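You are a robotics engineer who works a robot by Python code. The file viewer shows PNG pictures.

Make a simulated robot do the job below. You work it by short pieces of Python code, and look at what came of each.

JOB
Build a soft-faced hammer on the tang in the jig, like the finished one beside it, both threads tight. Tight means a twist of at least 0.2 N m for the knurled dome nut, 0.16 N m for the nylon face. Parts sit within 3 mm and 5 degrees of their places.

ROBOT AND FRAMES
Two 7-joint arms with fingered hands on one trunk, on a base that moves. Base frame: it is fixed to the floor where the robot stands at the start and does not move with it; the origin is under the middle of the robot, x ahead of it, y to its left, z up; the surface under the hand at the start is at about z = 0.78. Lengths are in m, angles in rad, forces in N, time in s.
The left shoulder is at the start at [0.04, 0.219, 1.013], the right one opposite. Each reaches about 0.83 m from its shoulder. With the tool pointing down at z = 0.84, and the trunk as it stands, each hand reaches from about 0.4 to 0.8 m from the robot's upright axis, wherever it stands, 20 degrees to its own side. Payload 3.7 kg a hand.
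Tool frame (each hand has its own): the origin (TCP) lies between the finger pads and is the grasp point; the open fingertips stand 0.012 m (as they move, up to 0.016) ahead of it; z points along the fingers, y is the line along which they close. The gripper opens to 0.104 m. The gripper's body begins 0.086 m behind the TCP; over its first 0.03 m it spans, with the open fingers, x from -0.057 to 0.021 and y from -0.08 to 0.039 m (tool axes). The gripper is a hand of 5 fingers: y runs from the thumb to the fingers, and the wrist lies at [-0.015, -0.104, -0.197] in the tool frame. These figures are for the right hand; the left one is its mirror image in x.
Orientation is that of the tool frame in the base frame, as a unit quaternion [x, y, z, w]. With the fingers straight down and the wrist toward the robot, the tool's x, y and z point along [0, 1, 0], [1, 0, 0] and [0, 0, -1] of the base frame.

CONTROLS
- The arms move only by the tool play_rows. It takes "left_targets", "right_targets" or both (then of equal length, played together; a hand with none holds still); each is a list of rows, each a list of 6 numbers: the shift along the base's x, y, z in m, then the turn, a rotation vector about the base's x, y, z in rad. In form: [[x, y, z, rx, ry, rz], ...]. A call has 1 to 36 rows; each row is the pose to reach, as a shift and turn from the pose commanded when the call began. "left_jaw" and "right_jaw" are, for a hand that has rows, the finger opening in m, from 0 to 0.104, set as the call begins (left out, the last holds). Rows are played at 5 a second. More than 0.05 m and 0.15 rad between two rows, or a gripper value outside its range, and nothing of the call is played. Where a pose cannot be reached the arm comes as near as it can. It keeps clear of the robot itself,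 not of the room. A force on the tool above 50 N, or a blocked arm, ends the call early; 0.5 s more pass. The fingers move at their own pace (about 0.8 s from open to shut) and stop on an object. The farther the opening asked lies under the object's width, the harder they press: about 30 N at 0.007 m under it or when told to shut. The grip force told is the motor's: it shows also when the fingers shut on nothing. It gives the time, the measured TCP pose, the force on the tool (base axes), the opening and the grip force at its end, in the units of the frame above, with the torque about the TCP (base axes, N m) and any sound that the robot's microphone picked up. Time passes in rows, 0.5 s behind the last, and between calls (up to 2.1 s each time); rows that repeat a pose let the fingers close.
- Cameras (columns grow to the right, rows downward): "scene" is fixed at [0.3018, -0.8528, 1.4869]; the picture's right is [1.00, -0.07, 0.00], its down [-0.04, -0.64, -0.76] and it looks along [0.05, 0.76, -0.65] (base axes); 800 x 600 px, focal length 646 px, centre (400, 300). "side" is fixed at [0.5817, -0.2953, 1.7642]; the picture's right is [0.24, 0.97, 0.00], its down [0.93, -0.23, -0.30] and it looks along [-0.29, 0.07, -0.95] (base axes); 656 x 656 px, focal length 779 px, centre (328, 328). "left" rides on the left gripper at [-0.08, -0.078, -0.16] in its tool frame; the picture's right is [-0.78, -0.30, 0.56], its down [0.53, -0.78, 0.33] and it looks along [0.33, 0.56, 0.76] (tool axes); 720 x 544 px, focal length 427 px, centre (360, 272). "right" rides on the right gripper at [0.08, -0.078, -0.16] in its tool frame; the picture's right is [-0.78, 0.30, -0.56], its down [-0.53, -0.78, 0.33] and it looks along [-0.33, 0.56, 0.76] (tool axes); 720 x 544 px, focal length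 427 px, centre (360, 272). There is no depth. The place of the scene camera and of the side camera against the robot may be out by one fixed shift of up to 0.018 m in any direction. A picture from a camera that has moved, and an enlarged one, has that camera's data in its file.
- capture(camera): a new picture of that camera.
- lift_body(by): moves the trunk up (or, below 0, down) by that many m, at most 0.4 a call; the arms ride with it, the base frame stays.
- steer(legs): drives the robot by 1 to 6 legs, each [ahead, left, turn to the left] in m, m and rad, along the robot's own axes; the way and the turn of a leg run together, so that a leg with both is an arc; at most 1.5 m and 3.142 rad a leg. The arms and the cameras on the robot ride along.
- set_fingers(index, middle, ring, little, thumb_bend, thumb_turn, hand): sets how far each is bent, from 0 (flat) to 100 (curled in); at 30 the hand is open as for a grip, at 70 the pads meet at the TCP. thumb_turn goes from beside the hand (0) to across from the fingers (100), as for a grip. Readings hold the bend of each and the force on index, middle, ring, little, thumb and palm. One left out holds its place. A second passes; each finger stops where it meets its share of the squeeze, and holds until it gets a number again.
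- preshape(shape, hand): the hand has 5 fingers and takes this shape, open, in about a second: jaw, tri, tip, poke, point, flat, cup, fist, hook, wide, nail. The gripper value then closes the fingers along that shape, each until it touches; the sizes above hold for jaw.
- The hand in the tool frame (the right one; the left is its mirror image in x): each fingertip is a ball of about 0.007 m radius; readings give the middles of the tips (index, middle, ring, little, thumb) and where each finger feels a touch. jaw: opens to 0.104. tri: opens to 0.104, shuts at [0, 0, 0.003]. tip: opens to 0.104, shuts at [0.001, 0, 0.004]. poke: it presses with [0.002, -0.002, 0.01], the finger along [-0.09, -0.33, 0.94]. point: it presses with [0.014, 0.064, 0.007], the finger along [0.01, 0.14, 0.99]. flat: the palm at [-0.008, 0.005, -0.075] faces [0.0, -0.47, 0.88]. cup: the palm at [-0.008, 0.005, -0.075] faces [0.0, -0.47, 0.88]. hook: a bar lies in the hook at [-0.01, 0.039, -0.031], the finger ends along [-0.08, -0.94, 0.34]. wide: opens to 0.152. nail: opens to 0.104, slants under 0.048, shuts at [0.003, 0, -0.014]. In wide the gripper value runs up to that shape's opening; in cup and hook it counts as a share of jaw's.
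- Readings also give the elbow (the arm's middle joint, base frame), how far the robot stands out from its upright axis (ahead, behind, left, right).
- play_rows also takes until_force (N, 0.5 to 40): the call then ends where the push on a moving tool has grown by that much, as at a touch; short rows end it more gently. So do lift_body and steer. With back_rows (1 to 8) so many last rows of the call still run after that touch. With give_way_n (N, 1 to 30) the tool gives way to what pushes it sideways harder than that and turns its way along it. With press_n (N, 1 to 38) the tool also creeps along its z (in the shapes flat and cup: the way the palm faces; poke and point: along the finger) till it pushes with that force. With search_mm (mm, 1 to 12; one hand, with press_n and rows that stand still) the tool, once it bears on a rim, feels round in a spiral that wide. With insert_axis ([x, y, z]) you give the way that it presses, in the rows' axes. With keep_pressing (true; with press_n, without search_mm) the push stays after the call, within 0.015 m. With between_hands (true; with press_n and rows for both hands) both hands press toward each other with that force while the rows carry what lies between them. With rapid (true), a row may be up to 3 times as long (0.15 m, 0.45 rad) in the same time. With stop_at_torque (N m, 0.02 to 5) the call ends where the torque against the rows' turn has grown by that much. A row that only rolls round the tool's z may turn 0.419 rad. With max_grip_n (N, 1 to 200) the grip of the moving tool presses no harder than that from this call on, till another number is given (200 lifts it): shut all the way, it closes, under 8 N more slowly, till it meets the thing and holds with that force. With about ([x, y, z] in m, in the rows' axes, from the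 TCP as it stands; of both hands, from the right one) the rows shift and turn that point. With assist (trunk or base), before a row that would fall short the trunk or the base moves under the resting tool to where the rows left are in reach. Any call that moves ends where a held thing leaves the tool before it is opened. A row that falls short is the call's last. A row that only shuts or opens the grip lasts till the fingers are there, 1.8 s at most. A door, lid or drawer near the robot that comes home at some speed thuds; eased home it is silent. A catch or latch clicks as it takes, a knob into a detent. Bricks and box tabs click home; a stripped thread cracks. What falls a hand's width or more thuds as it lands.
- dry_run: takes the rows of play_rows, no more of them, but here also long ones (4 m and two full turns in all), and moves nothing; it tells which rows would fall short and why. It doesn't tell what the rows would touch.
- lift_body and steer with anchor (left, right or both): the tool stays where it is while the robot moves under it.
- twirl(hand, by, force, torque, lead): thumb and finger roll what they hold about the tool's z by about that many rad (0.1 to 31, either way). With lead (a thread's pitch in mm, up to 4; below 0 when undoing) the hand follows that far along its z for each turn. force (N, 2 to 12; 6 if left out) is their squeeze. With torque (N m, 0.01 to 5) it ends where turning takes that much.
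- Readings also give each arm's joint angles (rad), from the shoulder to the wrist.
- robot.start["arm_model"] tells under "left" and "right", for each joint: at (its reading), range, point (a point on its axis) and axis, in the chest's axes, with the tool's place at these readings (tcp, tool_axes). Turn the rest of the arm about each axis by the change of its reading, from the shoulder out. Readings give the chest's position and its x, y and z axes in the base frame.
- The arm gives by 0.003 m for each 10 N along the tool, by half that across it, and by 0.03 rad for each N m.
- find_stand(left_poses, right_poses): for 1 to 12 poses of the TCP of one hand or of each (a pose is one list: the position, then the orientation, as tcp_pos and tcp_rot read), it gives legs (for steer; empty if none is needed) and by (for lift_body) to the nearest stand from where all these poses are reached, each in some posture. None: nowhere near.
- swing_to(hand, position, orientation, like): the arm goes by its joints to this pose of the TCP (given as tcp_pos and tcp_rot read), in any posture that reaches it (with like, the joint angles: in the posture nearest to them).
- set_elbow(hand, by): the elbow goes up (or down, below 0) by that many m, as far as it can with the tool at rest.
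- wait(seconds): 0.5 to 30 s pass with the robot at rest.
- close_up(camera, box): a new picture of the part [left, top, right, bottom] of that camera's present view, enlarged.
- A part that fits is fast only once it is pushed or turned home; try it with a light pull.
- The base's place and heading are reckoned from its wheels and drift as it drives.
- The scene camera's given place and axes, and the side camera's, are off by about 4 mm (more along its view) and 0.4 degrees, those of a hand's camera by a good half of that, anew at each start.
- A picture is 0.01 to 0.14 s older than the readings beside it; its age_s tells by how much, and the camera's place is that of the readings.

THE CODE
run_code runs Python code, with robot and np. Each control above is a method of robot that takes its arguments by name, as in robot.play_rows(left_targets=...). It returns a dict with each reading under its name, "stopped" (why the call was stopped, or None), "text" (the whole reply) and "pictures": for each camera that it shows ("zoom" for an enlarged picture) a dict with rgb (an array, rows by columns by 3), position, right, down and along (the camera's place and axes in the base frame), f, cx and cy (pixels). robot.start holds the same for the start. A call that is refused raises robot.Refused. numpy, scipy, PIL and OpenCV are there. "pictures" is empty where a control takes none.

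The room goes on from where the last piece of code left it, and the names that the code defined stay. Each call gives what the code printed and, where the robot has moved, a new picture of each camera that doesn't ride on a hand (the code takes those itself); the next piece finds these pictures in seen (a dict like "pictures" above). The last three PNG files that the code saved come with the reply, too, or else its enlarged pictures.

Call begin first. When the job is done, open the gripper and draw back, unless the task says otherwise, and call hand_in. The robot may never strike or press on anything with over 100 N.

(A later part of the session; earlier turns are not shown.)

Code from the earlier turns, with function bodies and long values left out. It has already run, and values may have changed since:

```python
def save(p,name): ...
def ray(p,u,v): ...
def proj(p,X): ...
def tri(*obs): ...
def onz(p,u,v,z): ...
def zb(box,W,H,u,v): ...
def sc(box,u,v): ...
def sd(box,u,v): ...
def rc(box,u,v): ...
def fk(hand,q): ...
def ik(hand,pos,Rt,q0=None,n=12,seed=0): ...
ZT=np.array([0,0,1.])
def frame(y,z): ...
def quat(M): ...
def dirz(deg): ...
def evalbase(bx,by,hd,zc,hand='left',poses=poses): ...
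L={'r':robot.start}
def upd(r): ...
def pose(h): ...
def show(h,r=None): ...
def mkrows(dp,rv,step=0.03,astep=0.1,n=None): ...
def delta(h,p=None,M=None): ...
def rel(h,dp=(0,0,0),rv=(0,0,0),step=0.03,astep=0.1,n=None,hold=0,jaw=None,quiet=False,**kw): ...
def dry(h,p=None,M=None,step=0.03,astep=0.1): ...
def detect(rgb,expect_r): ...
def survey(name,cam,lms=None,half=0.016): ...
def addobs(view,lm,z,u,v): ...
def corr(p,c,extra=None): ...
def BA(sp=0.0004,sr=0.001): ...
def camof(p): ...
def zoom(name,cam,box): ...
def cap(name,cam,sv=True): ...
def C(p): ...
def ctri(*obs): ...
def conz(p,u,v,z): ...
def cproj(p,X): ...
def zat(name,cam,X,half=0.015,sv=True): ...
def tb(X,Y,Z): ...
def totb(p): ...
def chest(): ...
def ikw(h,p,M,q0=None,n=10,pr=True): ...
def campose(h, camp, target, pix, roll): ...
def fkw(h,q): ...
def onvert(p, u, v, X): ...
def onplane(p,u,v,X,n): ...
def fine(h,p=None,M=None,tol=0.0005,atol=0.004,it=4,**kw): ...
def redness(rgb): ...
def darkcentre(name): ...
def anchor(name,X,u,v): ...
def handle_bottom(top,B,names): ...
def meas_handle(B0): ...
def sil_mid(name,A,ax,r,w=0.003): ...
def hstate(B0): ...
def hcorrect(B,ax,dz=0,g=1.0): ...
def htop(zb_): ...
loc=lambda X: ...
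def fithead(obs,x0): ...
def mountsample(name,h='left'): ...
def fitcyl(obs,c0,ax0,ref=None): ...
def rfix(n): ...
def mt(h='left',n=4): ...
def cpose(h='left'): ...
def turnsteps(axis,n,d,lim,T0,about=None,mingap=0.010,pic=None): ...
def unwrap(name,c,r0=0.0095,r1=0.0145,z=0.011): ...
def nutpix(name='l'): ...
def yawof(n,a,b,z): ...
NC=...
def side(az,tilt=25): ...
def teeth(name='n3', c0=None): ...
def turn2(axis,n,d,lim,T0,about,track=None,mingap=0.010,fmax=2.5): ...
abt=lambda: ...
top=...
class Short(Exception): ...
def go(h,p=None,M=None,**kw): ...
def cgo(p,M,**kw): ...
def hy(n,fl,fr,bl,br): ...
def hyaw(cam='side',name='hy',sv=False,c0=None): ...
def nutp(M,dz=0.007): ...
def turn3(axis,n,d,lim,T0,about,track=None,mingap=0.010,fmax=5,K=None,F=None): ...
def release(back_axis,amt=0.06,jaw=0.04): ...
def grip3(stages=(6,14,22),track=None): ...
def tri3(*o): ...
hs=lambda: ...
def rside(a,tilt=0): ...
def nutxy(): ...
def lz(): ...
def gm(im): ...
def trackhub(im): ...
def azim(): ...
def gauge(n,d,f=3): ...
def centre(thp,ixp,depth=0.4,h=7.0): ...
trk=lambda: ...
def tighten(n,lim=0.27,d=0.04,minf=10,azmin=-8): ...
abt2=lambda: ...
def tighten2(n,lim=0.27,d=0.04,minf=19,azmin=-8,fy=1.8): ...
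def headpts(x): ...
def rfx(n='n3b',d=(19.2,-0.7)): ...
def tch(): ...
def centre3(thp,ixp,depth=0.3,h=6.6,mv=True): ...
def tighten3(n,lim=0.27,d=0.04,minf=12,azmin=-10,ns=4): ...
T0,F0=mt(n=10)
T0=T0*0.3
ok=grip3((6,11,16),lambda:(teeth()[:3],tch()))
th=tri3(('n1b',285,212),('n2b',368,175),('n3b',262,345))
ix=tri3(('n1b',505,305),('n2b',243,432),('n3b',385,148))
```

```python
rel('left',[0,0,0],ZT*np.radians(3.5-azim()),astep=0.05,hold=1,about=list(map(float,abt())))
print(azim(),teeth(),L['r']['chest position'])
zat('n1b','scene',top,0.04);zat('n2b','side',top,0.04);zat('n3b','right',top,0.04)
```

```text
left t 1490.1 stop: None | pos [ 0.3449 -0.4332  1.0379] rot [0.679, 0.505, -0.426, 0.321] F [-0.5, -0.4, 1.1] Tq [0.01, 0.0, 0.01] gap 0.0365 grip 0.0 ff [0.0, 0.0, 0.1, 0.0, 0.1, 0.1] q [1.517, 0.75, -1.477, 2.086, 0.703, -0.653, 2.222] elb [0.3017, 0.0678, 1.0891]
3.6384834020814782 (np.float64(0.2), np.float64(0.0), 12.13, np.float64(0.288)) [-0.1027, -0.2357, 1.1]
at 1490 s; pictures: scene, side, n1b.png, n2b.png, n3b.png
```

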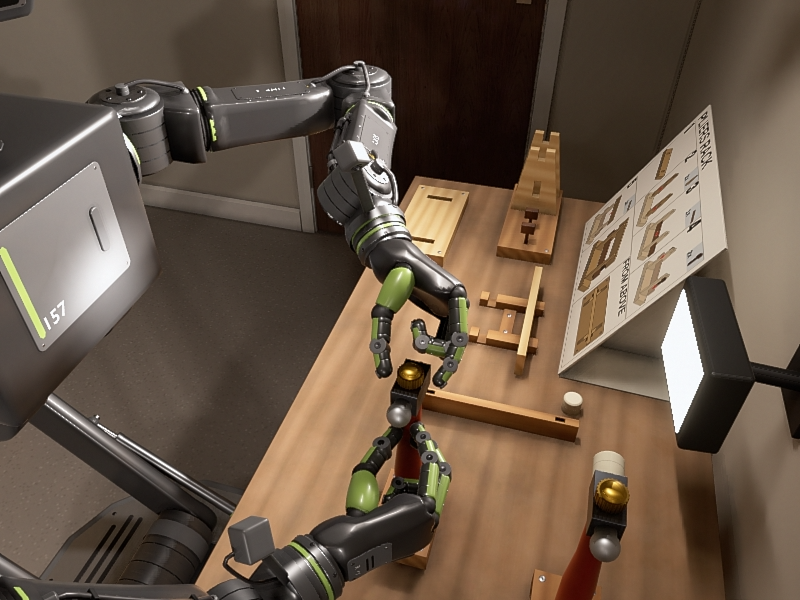

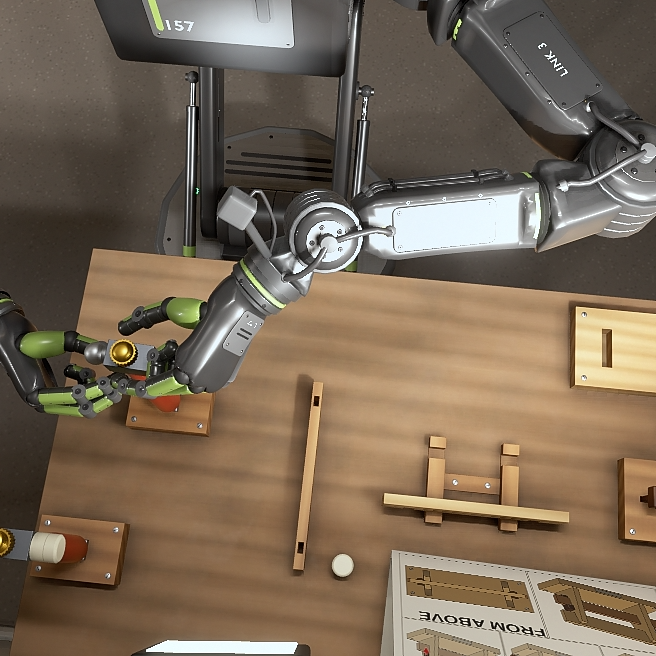

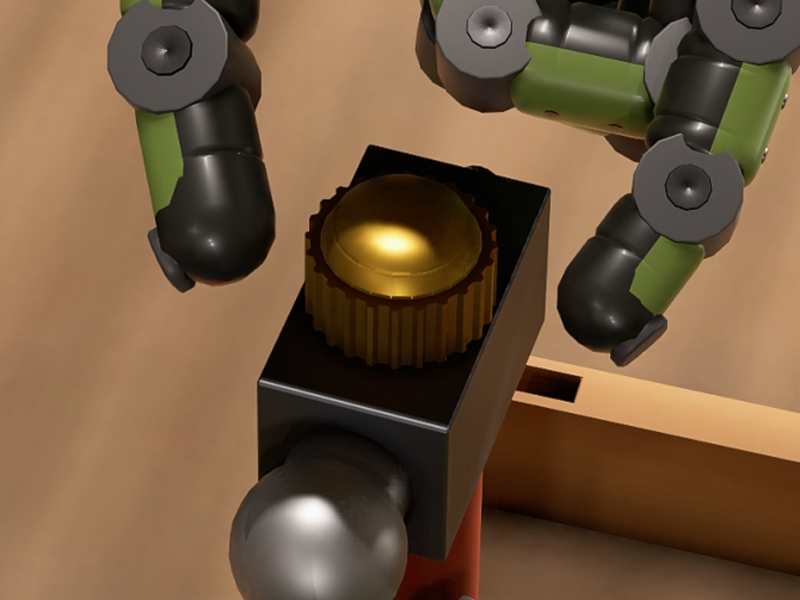

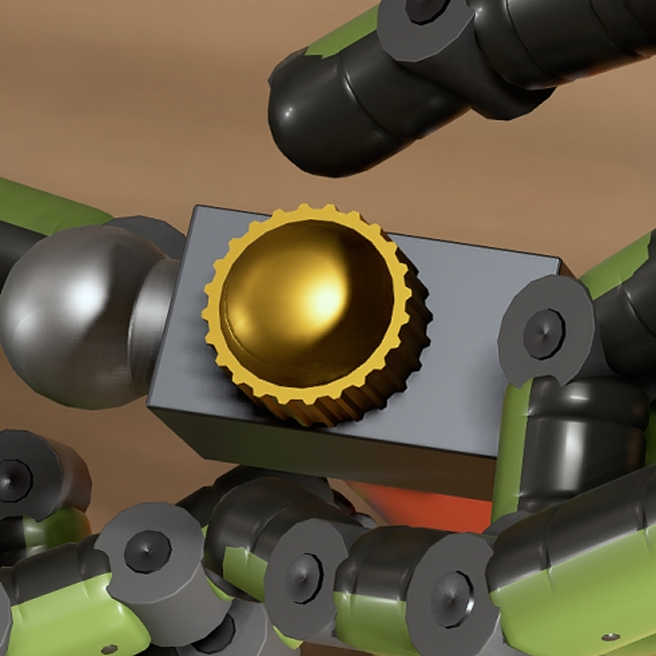

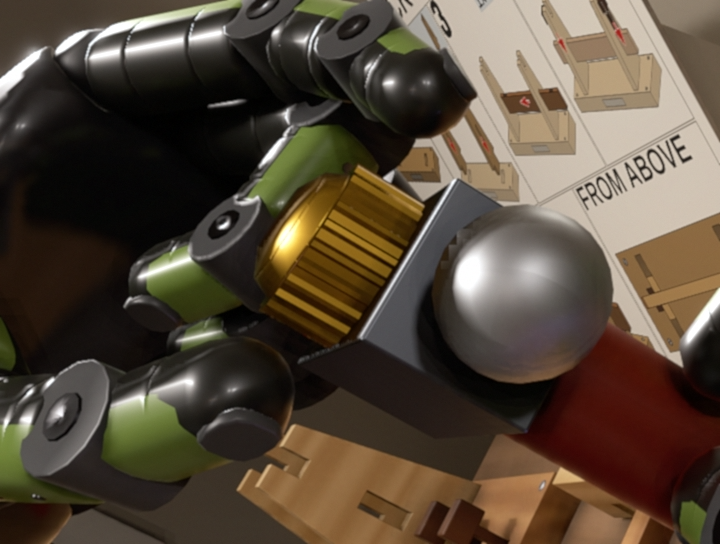

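```python
centre3((215,226,329,116,240,392),(610,299,264,535,421,92),depth=0.4,h=6.2)
T0,F0=mt(n=10);print(T0,F0);T0=T0*0.3
ok=grip3((6,13,20),lambda:(teeth()[:3],tch()))
if ok and min(L['r']['left_finger forces'][0],L['r']['left_finger forces'][4])>16.5 and min(L['r']['left_fingertips'][0][0],L['r']['left_fingertips'][4][0])>-0.003: tighten3(5,lim=0.27,d=0.07,azmin=-17,ns=3)
zat('n1b','scene',top,0.04);zat('n2b','side',top,0.04);zat('n3b','right',top,0.04)
```

```text
[-24.3  -2.3   7.8] [28.1 -0.4  8.6] [ 1.9 -1.3  8.2] move [-0.8  1.  -2. ]
[-0.    -0.002  0.003] [ 0.052 -0.019  0.018]
6 None [ 0.    -0.004 -0.021] [-0.1 -0.1  0.2] 0.0193 [5.6, 0.0, 0.0, 0.0, 5.8, 0.0] [[-0.2, 15.9, 4.0], [0.4, -18.2, 3.0]] ((np.float64(1.0), np.float64(0.0), 12.48), [[0.1, -5.1, -0.6], [-2.0, 5.7, 1.1]])
13 None [-0.02  -0.014 -0.021] [-0.4  0.1 -0. ] 0.0183 [12.4, 0.0, 0.1, 0.0, 12.6, 0.0] [[0.2, 14.6, 3.5], [0.9, -18.3, 2.9]] ((np.float64(0.8), np.float64(0.0), 13.79), [[0.0, -3.2, -0.4], [-1.4, 4.8, 0.8]])
20 None [-0.025 -0.019 -0.026] [ 0.  0. -0.] 0.0164 [19.2, 0.0, 0.0, 0.0, 19.4, 0.0] [[0.2, 14.6, 3.5], [0.9, -18.3, 2.9]] ((np.float64(1.2), np.float64(-0.2), 0.22), [[-0.7, -2.6, 0.6], [-1.6, 5.2, 1.1]])
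az -0.6 None twist 0.023 F [-0.3 -0.3 -0.3] 18.6 19.0 [[0.2, 14.6, 3.5], [-1.0, -17.8, 3.0]] [1.4, 0.4, 12.28] -3.03 [[-0.1, -3.0, 1.2], [-0.6, 4.4, 0.0]] 1.1
az -4.4 None twist 0.059 F [-0.2 -0.3  0.2] 18.3 18.8 [[0.2, 14.6, 3.5], [-0.2, -18.1, 3.2]] [0.6, 0.2, 11.63] -3.52 [[-0.8, -3.1, 0.3], [-0.7, 4.4, 0.1]] 1.1002
az -8.3 None twist 0.155 F [ 0.1 -0.   0.1] 18.9 19.0 [[0.2, 14.6, 3.5], [-1.4, -17.8, 2.8]] [0.2, 0.2, 11.11] -3.67 [[0.1, -3.4, 0.4], [1.1, 4.9, 0.2]] 1.1003
az -12.6 None twist 0.160 F [-0.6 -0.5  0.3] 19.1 19.5 [[0.2, 13.1, 4.0], [-1.4, -17.8, 2.8]] [0.8, 0.4, 10.74] -3.94 [[-0.2, -2.7, 0.5], [0.0, 3.6, -0.5]] 1.1021
az -16.0 None twist 0.201 F [0.9 0.3 0.3] 20.4 19.6 [[0.2, 13.1, 4.0], [-0.2, -18.1, 2.7]] [-0.6, -0.2, 10.49] -4.06 [[-1.5, -2.1, 0.0], [-0.6, 4.1, 0.0]] 1.1021
at 1520 s; pictures: scene, side, n1b.png, n2b.png, n3b.png
```

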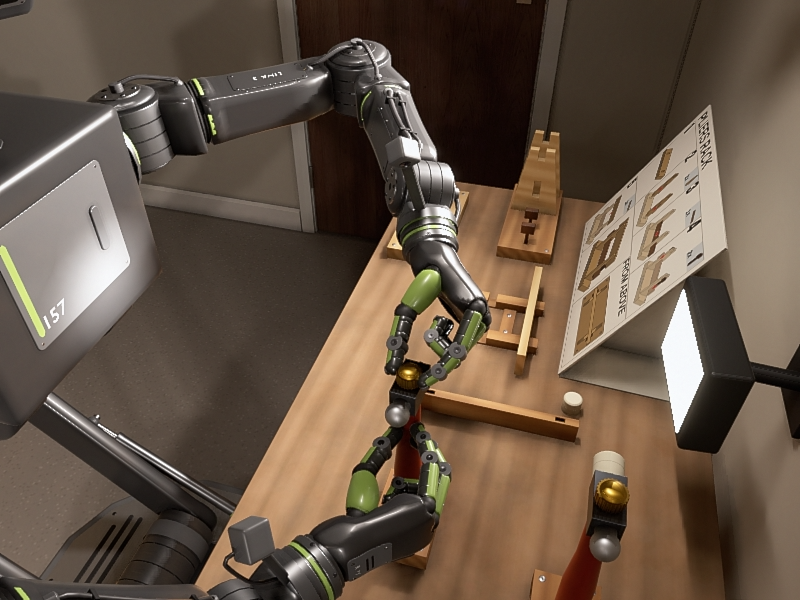

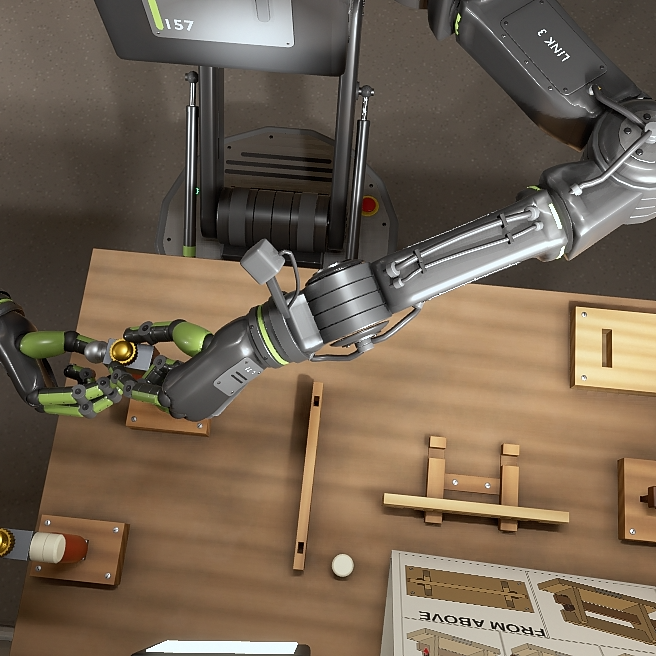

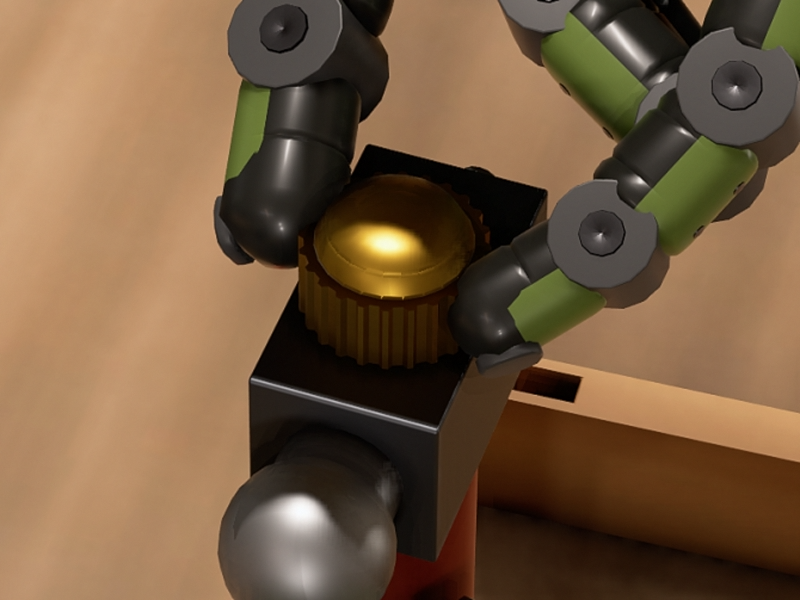

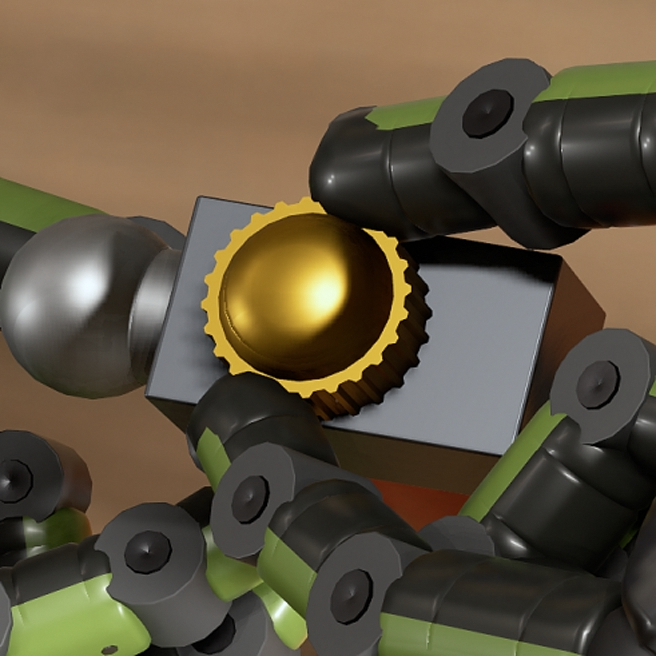

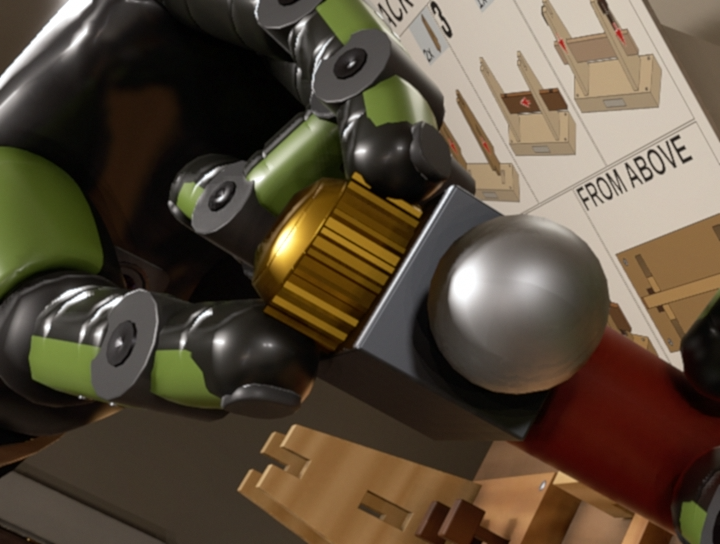

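```python
import inspect
Tq,Fw=mt(n=4);print('twist',((Tq-T0)-np.cross(abt2(),Fw))[2],totb(Fw),azim(),teeth(),hs())
r=L['r'];print({k:r[k] for k in r if k.startswith('left_') and k not in('left_',)})
zat('n1b','scene',top,0.04);zat('n2b','side',top,0.04);zat('n3b','right',top,0.04)
```

```text
twist 0.20529040115538516 [0.9542 0.3606 0.4925] -16.011307339179485 (np.float64(-0.6), np.float64(0.0), 10.35, np.float64(0.219)) [-0.51, -0.64, -4.17]
{'left_tcp_pos': [0.3451, -0.434, 1.0354], 'left_tcp_rot': [0.751, 0.381, -0.479, 0.245], 'left_contact_force': [0.8, -0.2, 0.6], 'left_mean force': [0.96, 0.07, 0.58], 'left_ft_torque': [-0.02, 0.04, 0.22], 'left_finger_gap': 0.016, 'left_grip_force': 19.7, 'left_shape': 'tip', 'left_bend': [64.0, 100.0, 100.0, 100.0, 63.0, 100.0], 'left_finger forces': [20.6, 0.0, 0.0, 0.0, 19.8, 0.0], 'left_fingertips': [[0.0002, 0.0131, 0.004], [0.0091, -0.0026, -0.058], [0.025, -0.0057, -0.0653], [0.0365, -0.006, -0.0698], [-0.0002, -0.0181, 0.0027]], 'left_touch': [[-0.0008, 0.0118, 0.0042], None, None, None, [0.0003, -0.0144, 0.0037]], 'left_joint angles': [1.662, 0.747, -1.676, 1.838, 1.881, -0.29, 1.019], 'left_elbow': [0.3042, 0.0671, 1.1229]}
at 1522 s; pictures: scene, side, n1b.png, n2b.png, n3b.png
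```

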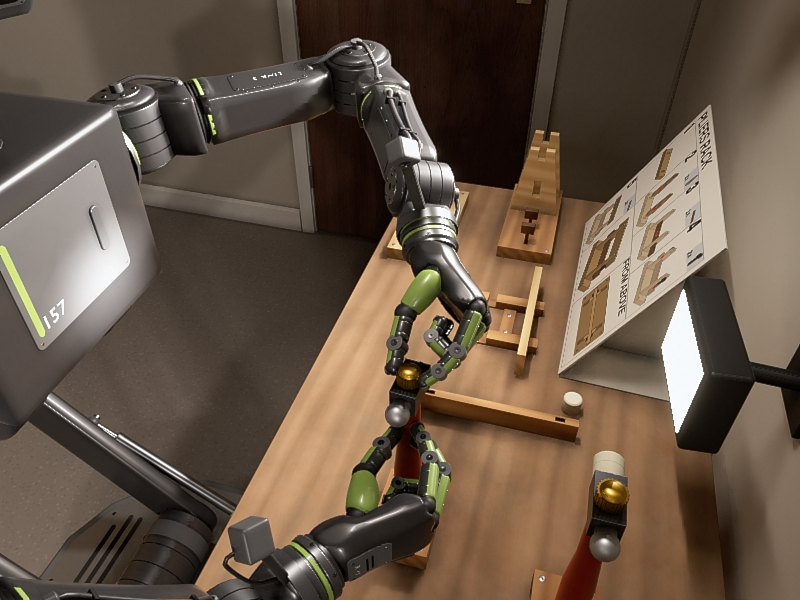

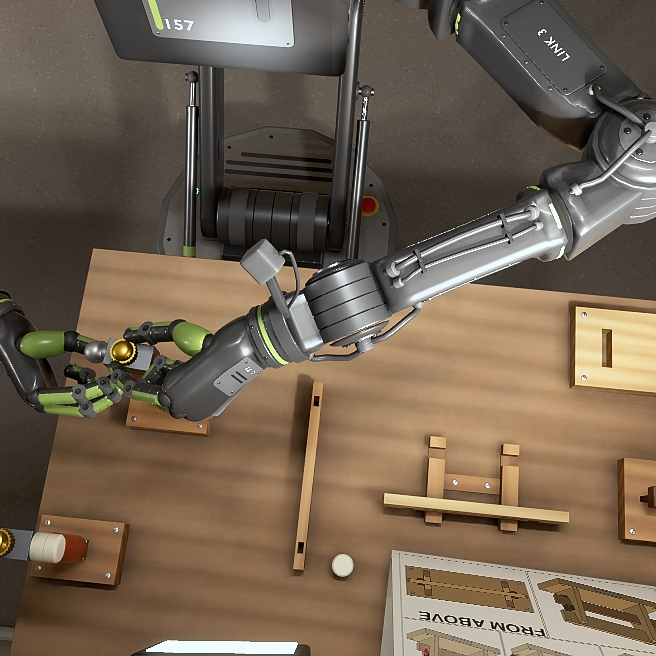

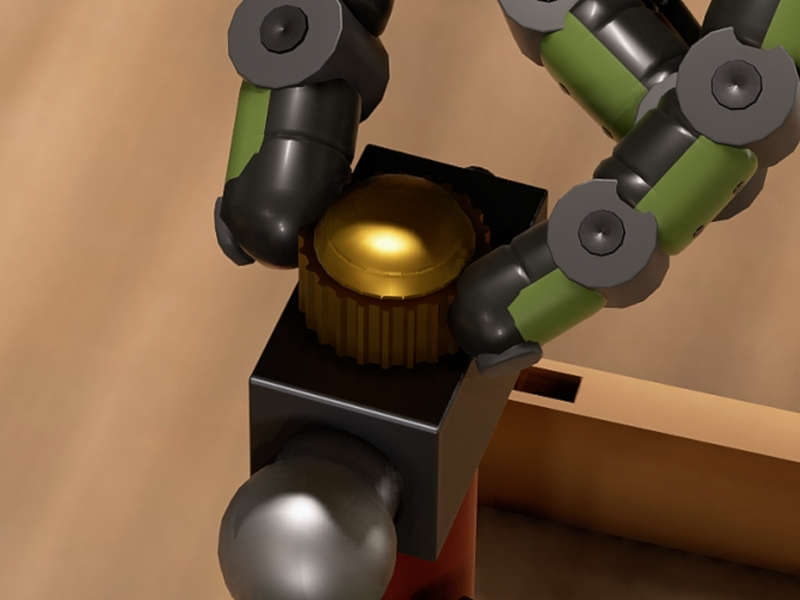

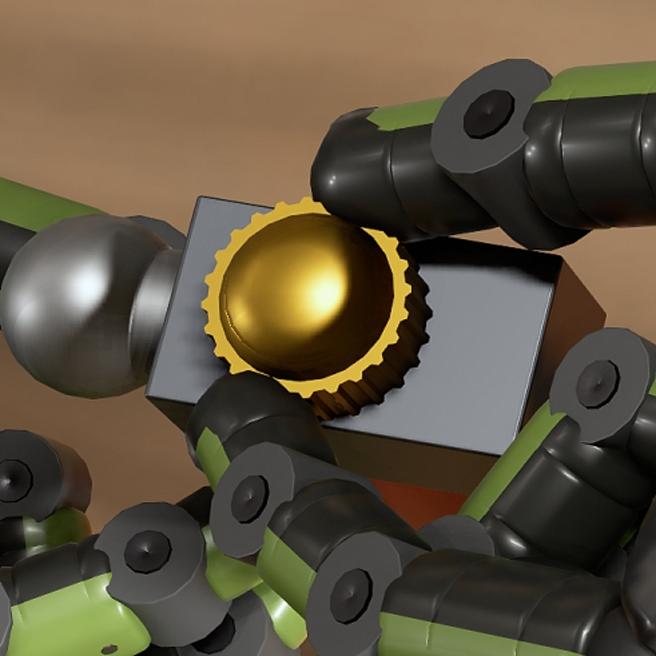

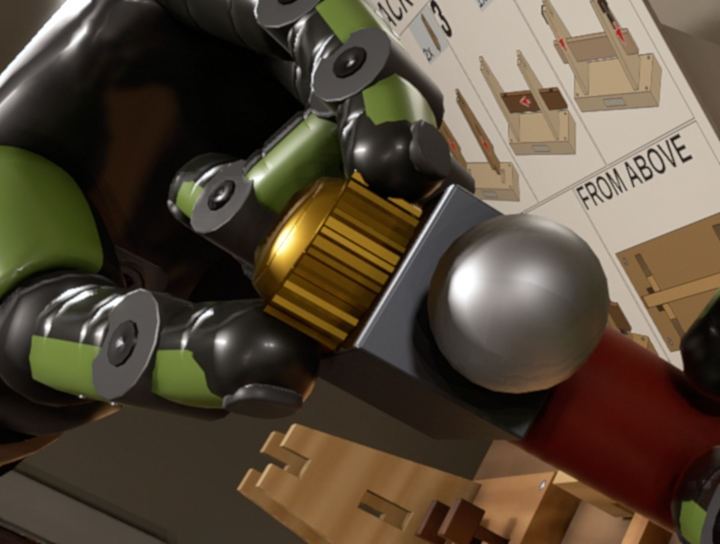

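```python
tighten3(3,lim=0.27,d=0.025,minf=12,azmin=-21,ns=4)
zat('n1b','scene',top,0.04);zat('n2b','side',top,0.04);zat('n3b','right',top,0.04);None
```

```text
az -17.7 None twist 0.194 F [0.6 0.7 0.2] 20.3 19.8 [[0.2, 13.1, 4.0], [0.1, -18.4, 3.8]] [-0.8, -0.8, 7.53] -4.54 [[-1.3, -2.4, -0.2], [-0.1, 4.4, -0.7]] 1.1021
az -18.9 None twist 0.210 F [0.9 0.3 0.5] 20.7 19.9 [[0.2, 13.1, 4.0], [0.1, -18.4, 3.8]] [-1.0, -0.2, 7.05] -4.75 [[-1.3, -2.4, 0.2], [-0.2, 3.8, -1.0]] 1.1021
az -20.8 None twist -0.017 F [-0.4  0.4  5.6] 0.1 0.1 [[-4.4, -4.9, -0.7], [3.3, -5.1, -0.3]] [2.4, 4.0, 11.5] 11.7 [None, None] 1.1029
halt
at 1531 s; pictures: scene, side, n1b.png, n2b.png, n3b.png
```

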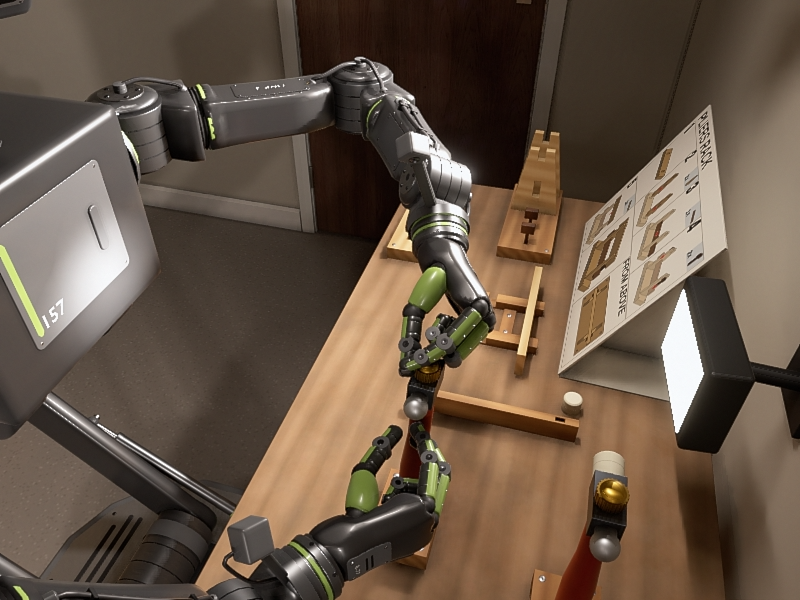

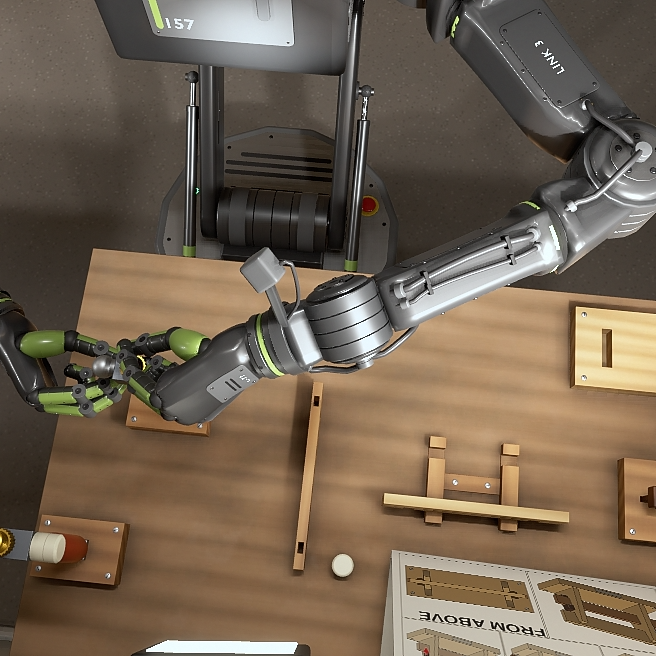

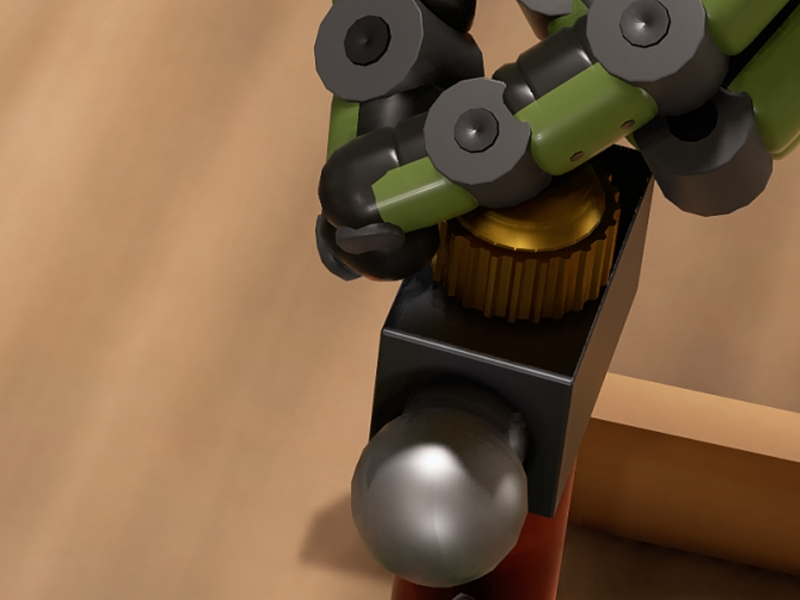

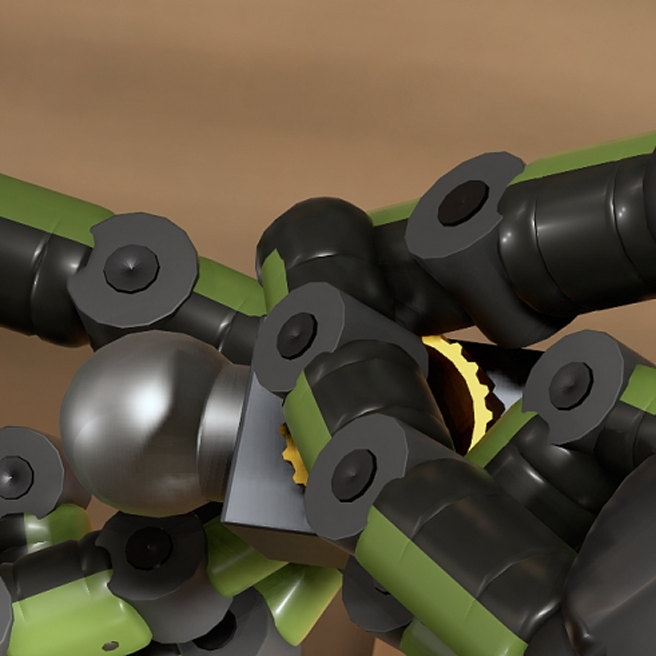

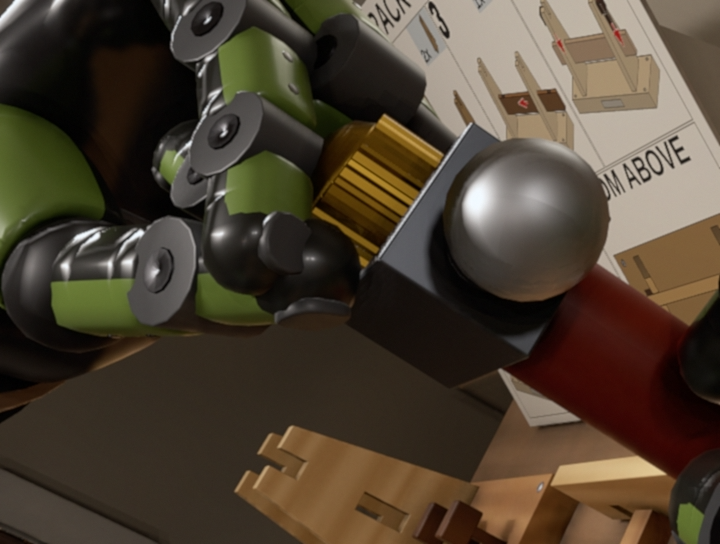

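```python
rel('left',hold=3,n=1,jaw=0.0,max_grip_n=3)
rel('left',tb(-0.003,0,0.003),n=4,hold=1,until_force=4)
print(totb(np.array(L['r']['left_contact_force'])))
zat('n1b','scene',top,0.04);zat('n2b','side',top,0.04);zat('n3b','right',top,0.04);None
```

```text
left t 1532.3 stop: None | pos [ 0.3427 -0.4328  1.0404] rot [0.771, 0.347, -0.484, 0.226] F [-2.1, 1.1, 9.6] Tq [0.18, -0.24, 0.03] gap 0.0 grip 3.5 ff [10.3, 0.0, 6.8, 0.1, 0.0, 0.1] q [1.545, 0.724, -1.508, 1.761, 2.039, -0.443, 0.771] elb [0.3065, 0.0575, 1.1002]
left t 1533.6 stop: None | pos [ 0.3415 -0.4331  1.0415] rot [0.77, 0.349, -0.485, 0.224] F [0.8, 0.8, 4.1] Tq [0.06, -0.17, -0.01] gap 0.0 grip 3.1 ff [0.0, 0.1, 4.4, 0.0, 0.0, 0.0] q [1.555, 0.73, -1.517, 1.773, 2.03, -0.438, 0.792] elb [0.3069, 0.0623, 1.096]
[0.4781 1.0254 4.1   ]
at 1534 s; pictures: scene, side, n1b.png, n2b.png, n3b.png
```

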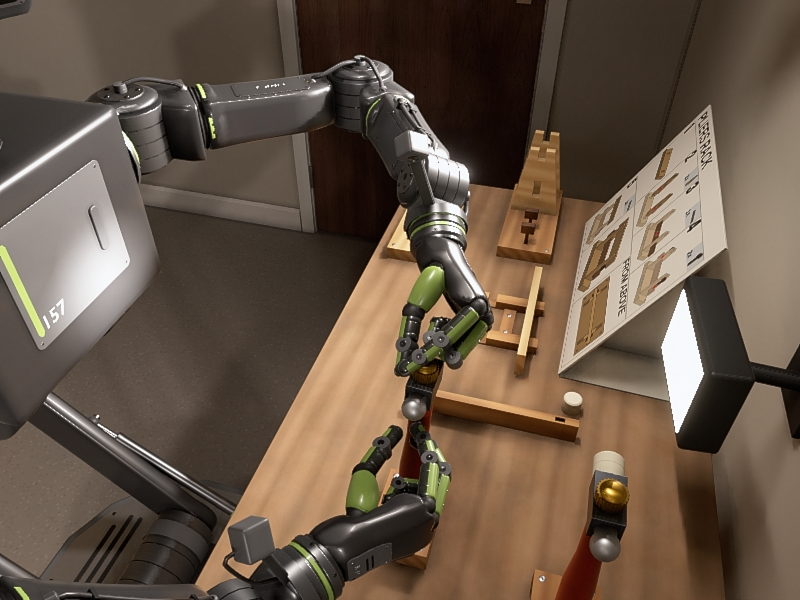

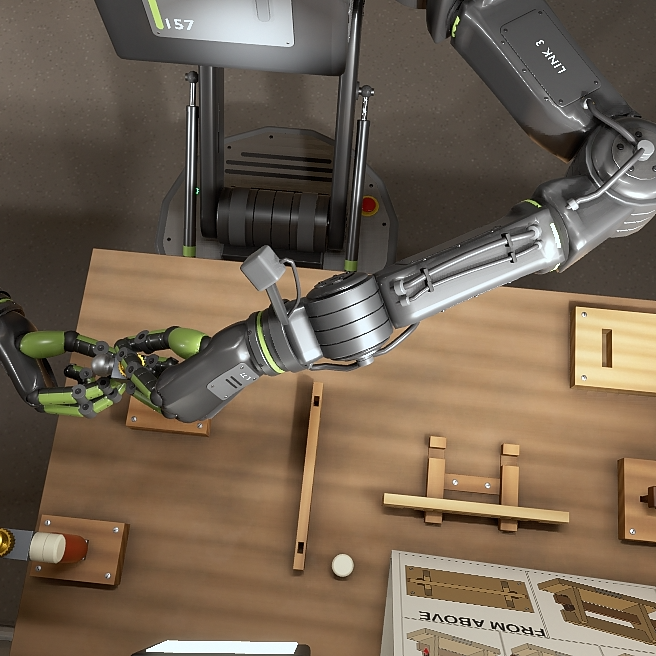

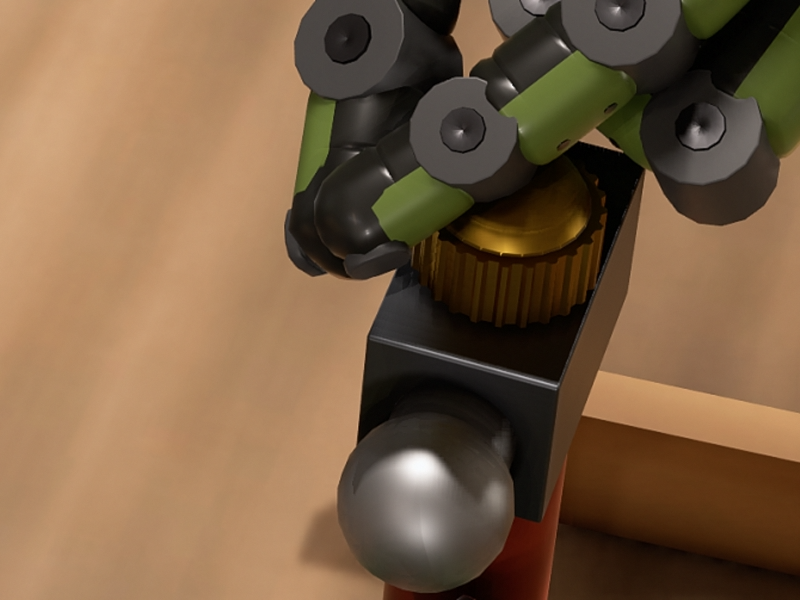

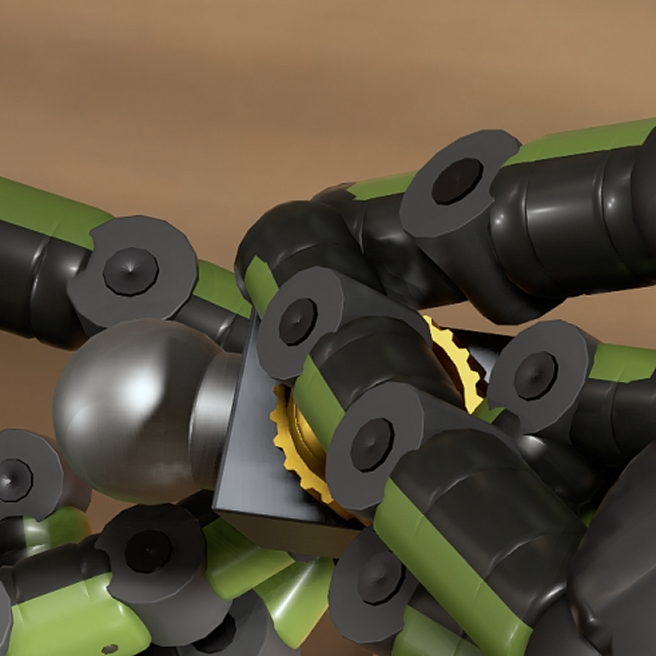

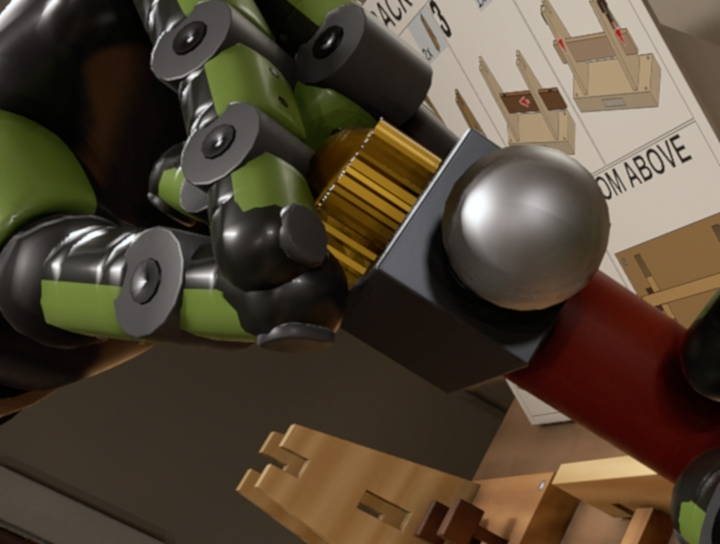

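```python
for i in range(3):
    r=rel('left',tb(-0.003,-0.0005,0.0025),n=4,hold=1,until_force=4,quiet=True)
    print(r['stopped'],np.round(totb(np.array(r['left_contact_force'])),1),r['left_finger forces'],r['left_bend'],hs())
zat('n1b','scene',top,0.04);zat('n2b','side',top,0.04);zat('n3b','right',top,0.04);None
```

```text
None [-0.3  0.4  2. ] [0.1, 0.0, 2.4, 0.1, 0.0, 0.0] [72.0, 97.0, 99.0, 100.0, 71.0, 100.0] [2.28, 4.47, -2.84]
stopped in row 5 (left hand): the held thing left the tool; the commanded pose is now the measured one [-0.2 -0.7 -0.2] [0.0, 0.0, 0.0, 0.0, 0.1, 0.0] [72.0, 97.0, 99.0, 100.0, 71.0, 100.0] [6.45, 1.5, -1.6]
stopped in row 4 (left hand): the held thing left the tool; the commanded pose is now the measured one [-0.2 -1.  -0.3] [0.1, 0.1, 0.0, 0.1, 0.1, 0.1] [72.0, 97.0, 99.0, 100.0, 71.0, 100.0] [5.58, 0.38, -1.5]
at 1538 s; pictures: scene, side, n1b.png, n2b.png, n3b.png
```

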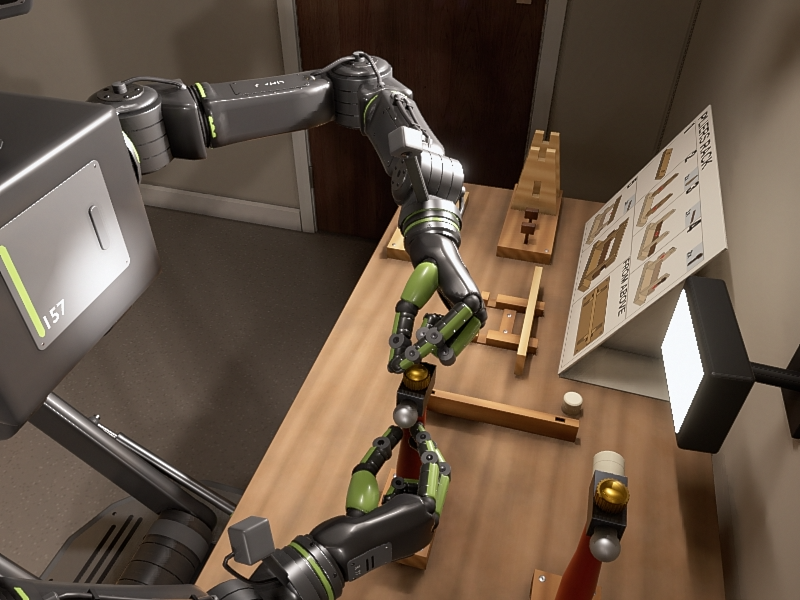

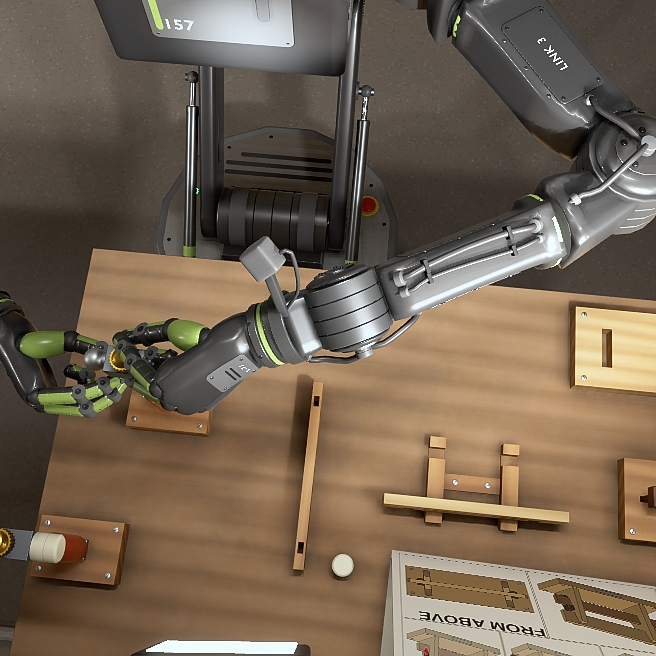

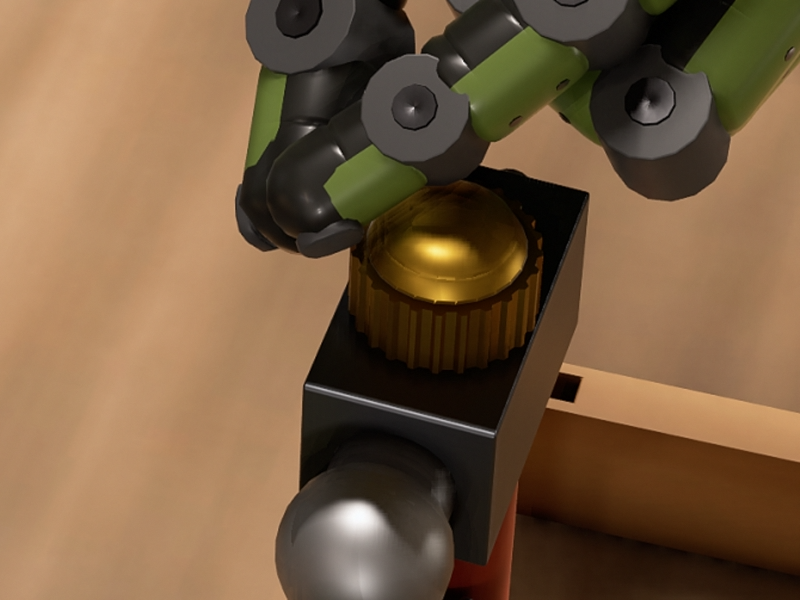

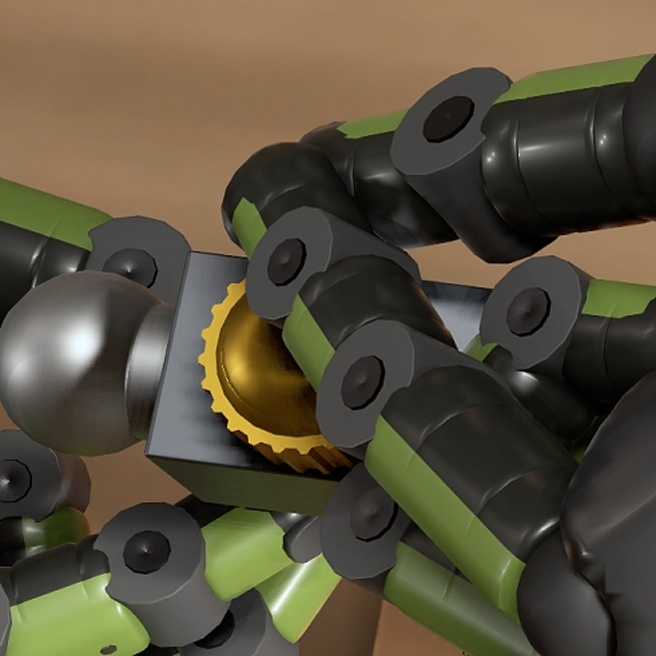

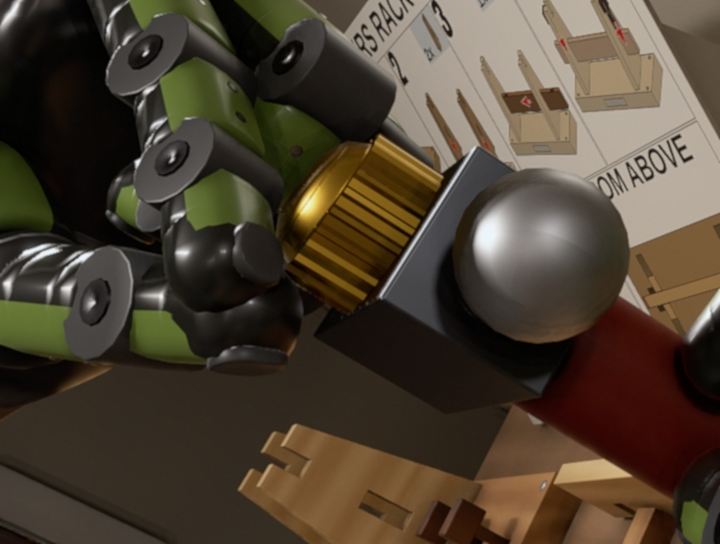

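```python
for dp in [(-0.003,0,0.001),(-0.003,0,0.002),(-0.002,0,0.004),(0,0,0.012)]:
    r=rel('left',tb(*dp),n=4,hold=1,until_force=3,quiet=True)
    print(r['stopped'],np.round(totb(np.array(r['left_contact_force'])),1),r['left_finger forces'],r['left_bend'],hs())
zat('n1b','scene',top,0.04);zat('n2b','side',top,0.04);zat('n3b','right',top,0.04);None
```

```text
None [-0.7 -0.7 -1. ] [0.0, 0.0, 0.0, 0.0, 0.0, 0.0] [72.0, 97.0, 99.0, 100.0, 71.0, 100.0] [2.3, -0.69, -1.16]
None [ 0.3 -0.9 -0.5] [0.0, 0.0, 0.0, 0.1, 0.0, 0.0] [72.0, 97.0, 99.0, 100.0, 71.0, 100.0] [-0.4, -0.63, -1.03]
None [-0.4  0.2 -0.9] [0.0, 0.0, 0.0, 0.0, 0.0, 0.0] [72.0, 97.0, 99.0, 100.0, 71.0, 100.0] [-0.37, -0.65, -1.22]
None [ 0.2 -0.2 -0.1] [0.0, 0.1, 0.0, 0.0, 0.1, 0.0] [72.0, 97.0, 99.0, 100.0, 71.0, 100.0] [-0.38, -0.63, -1.25]
at 1543 s; pictures: scene, side, n1b.png, n2b.png, n3b.png
```

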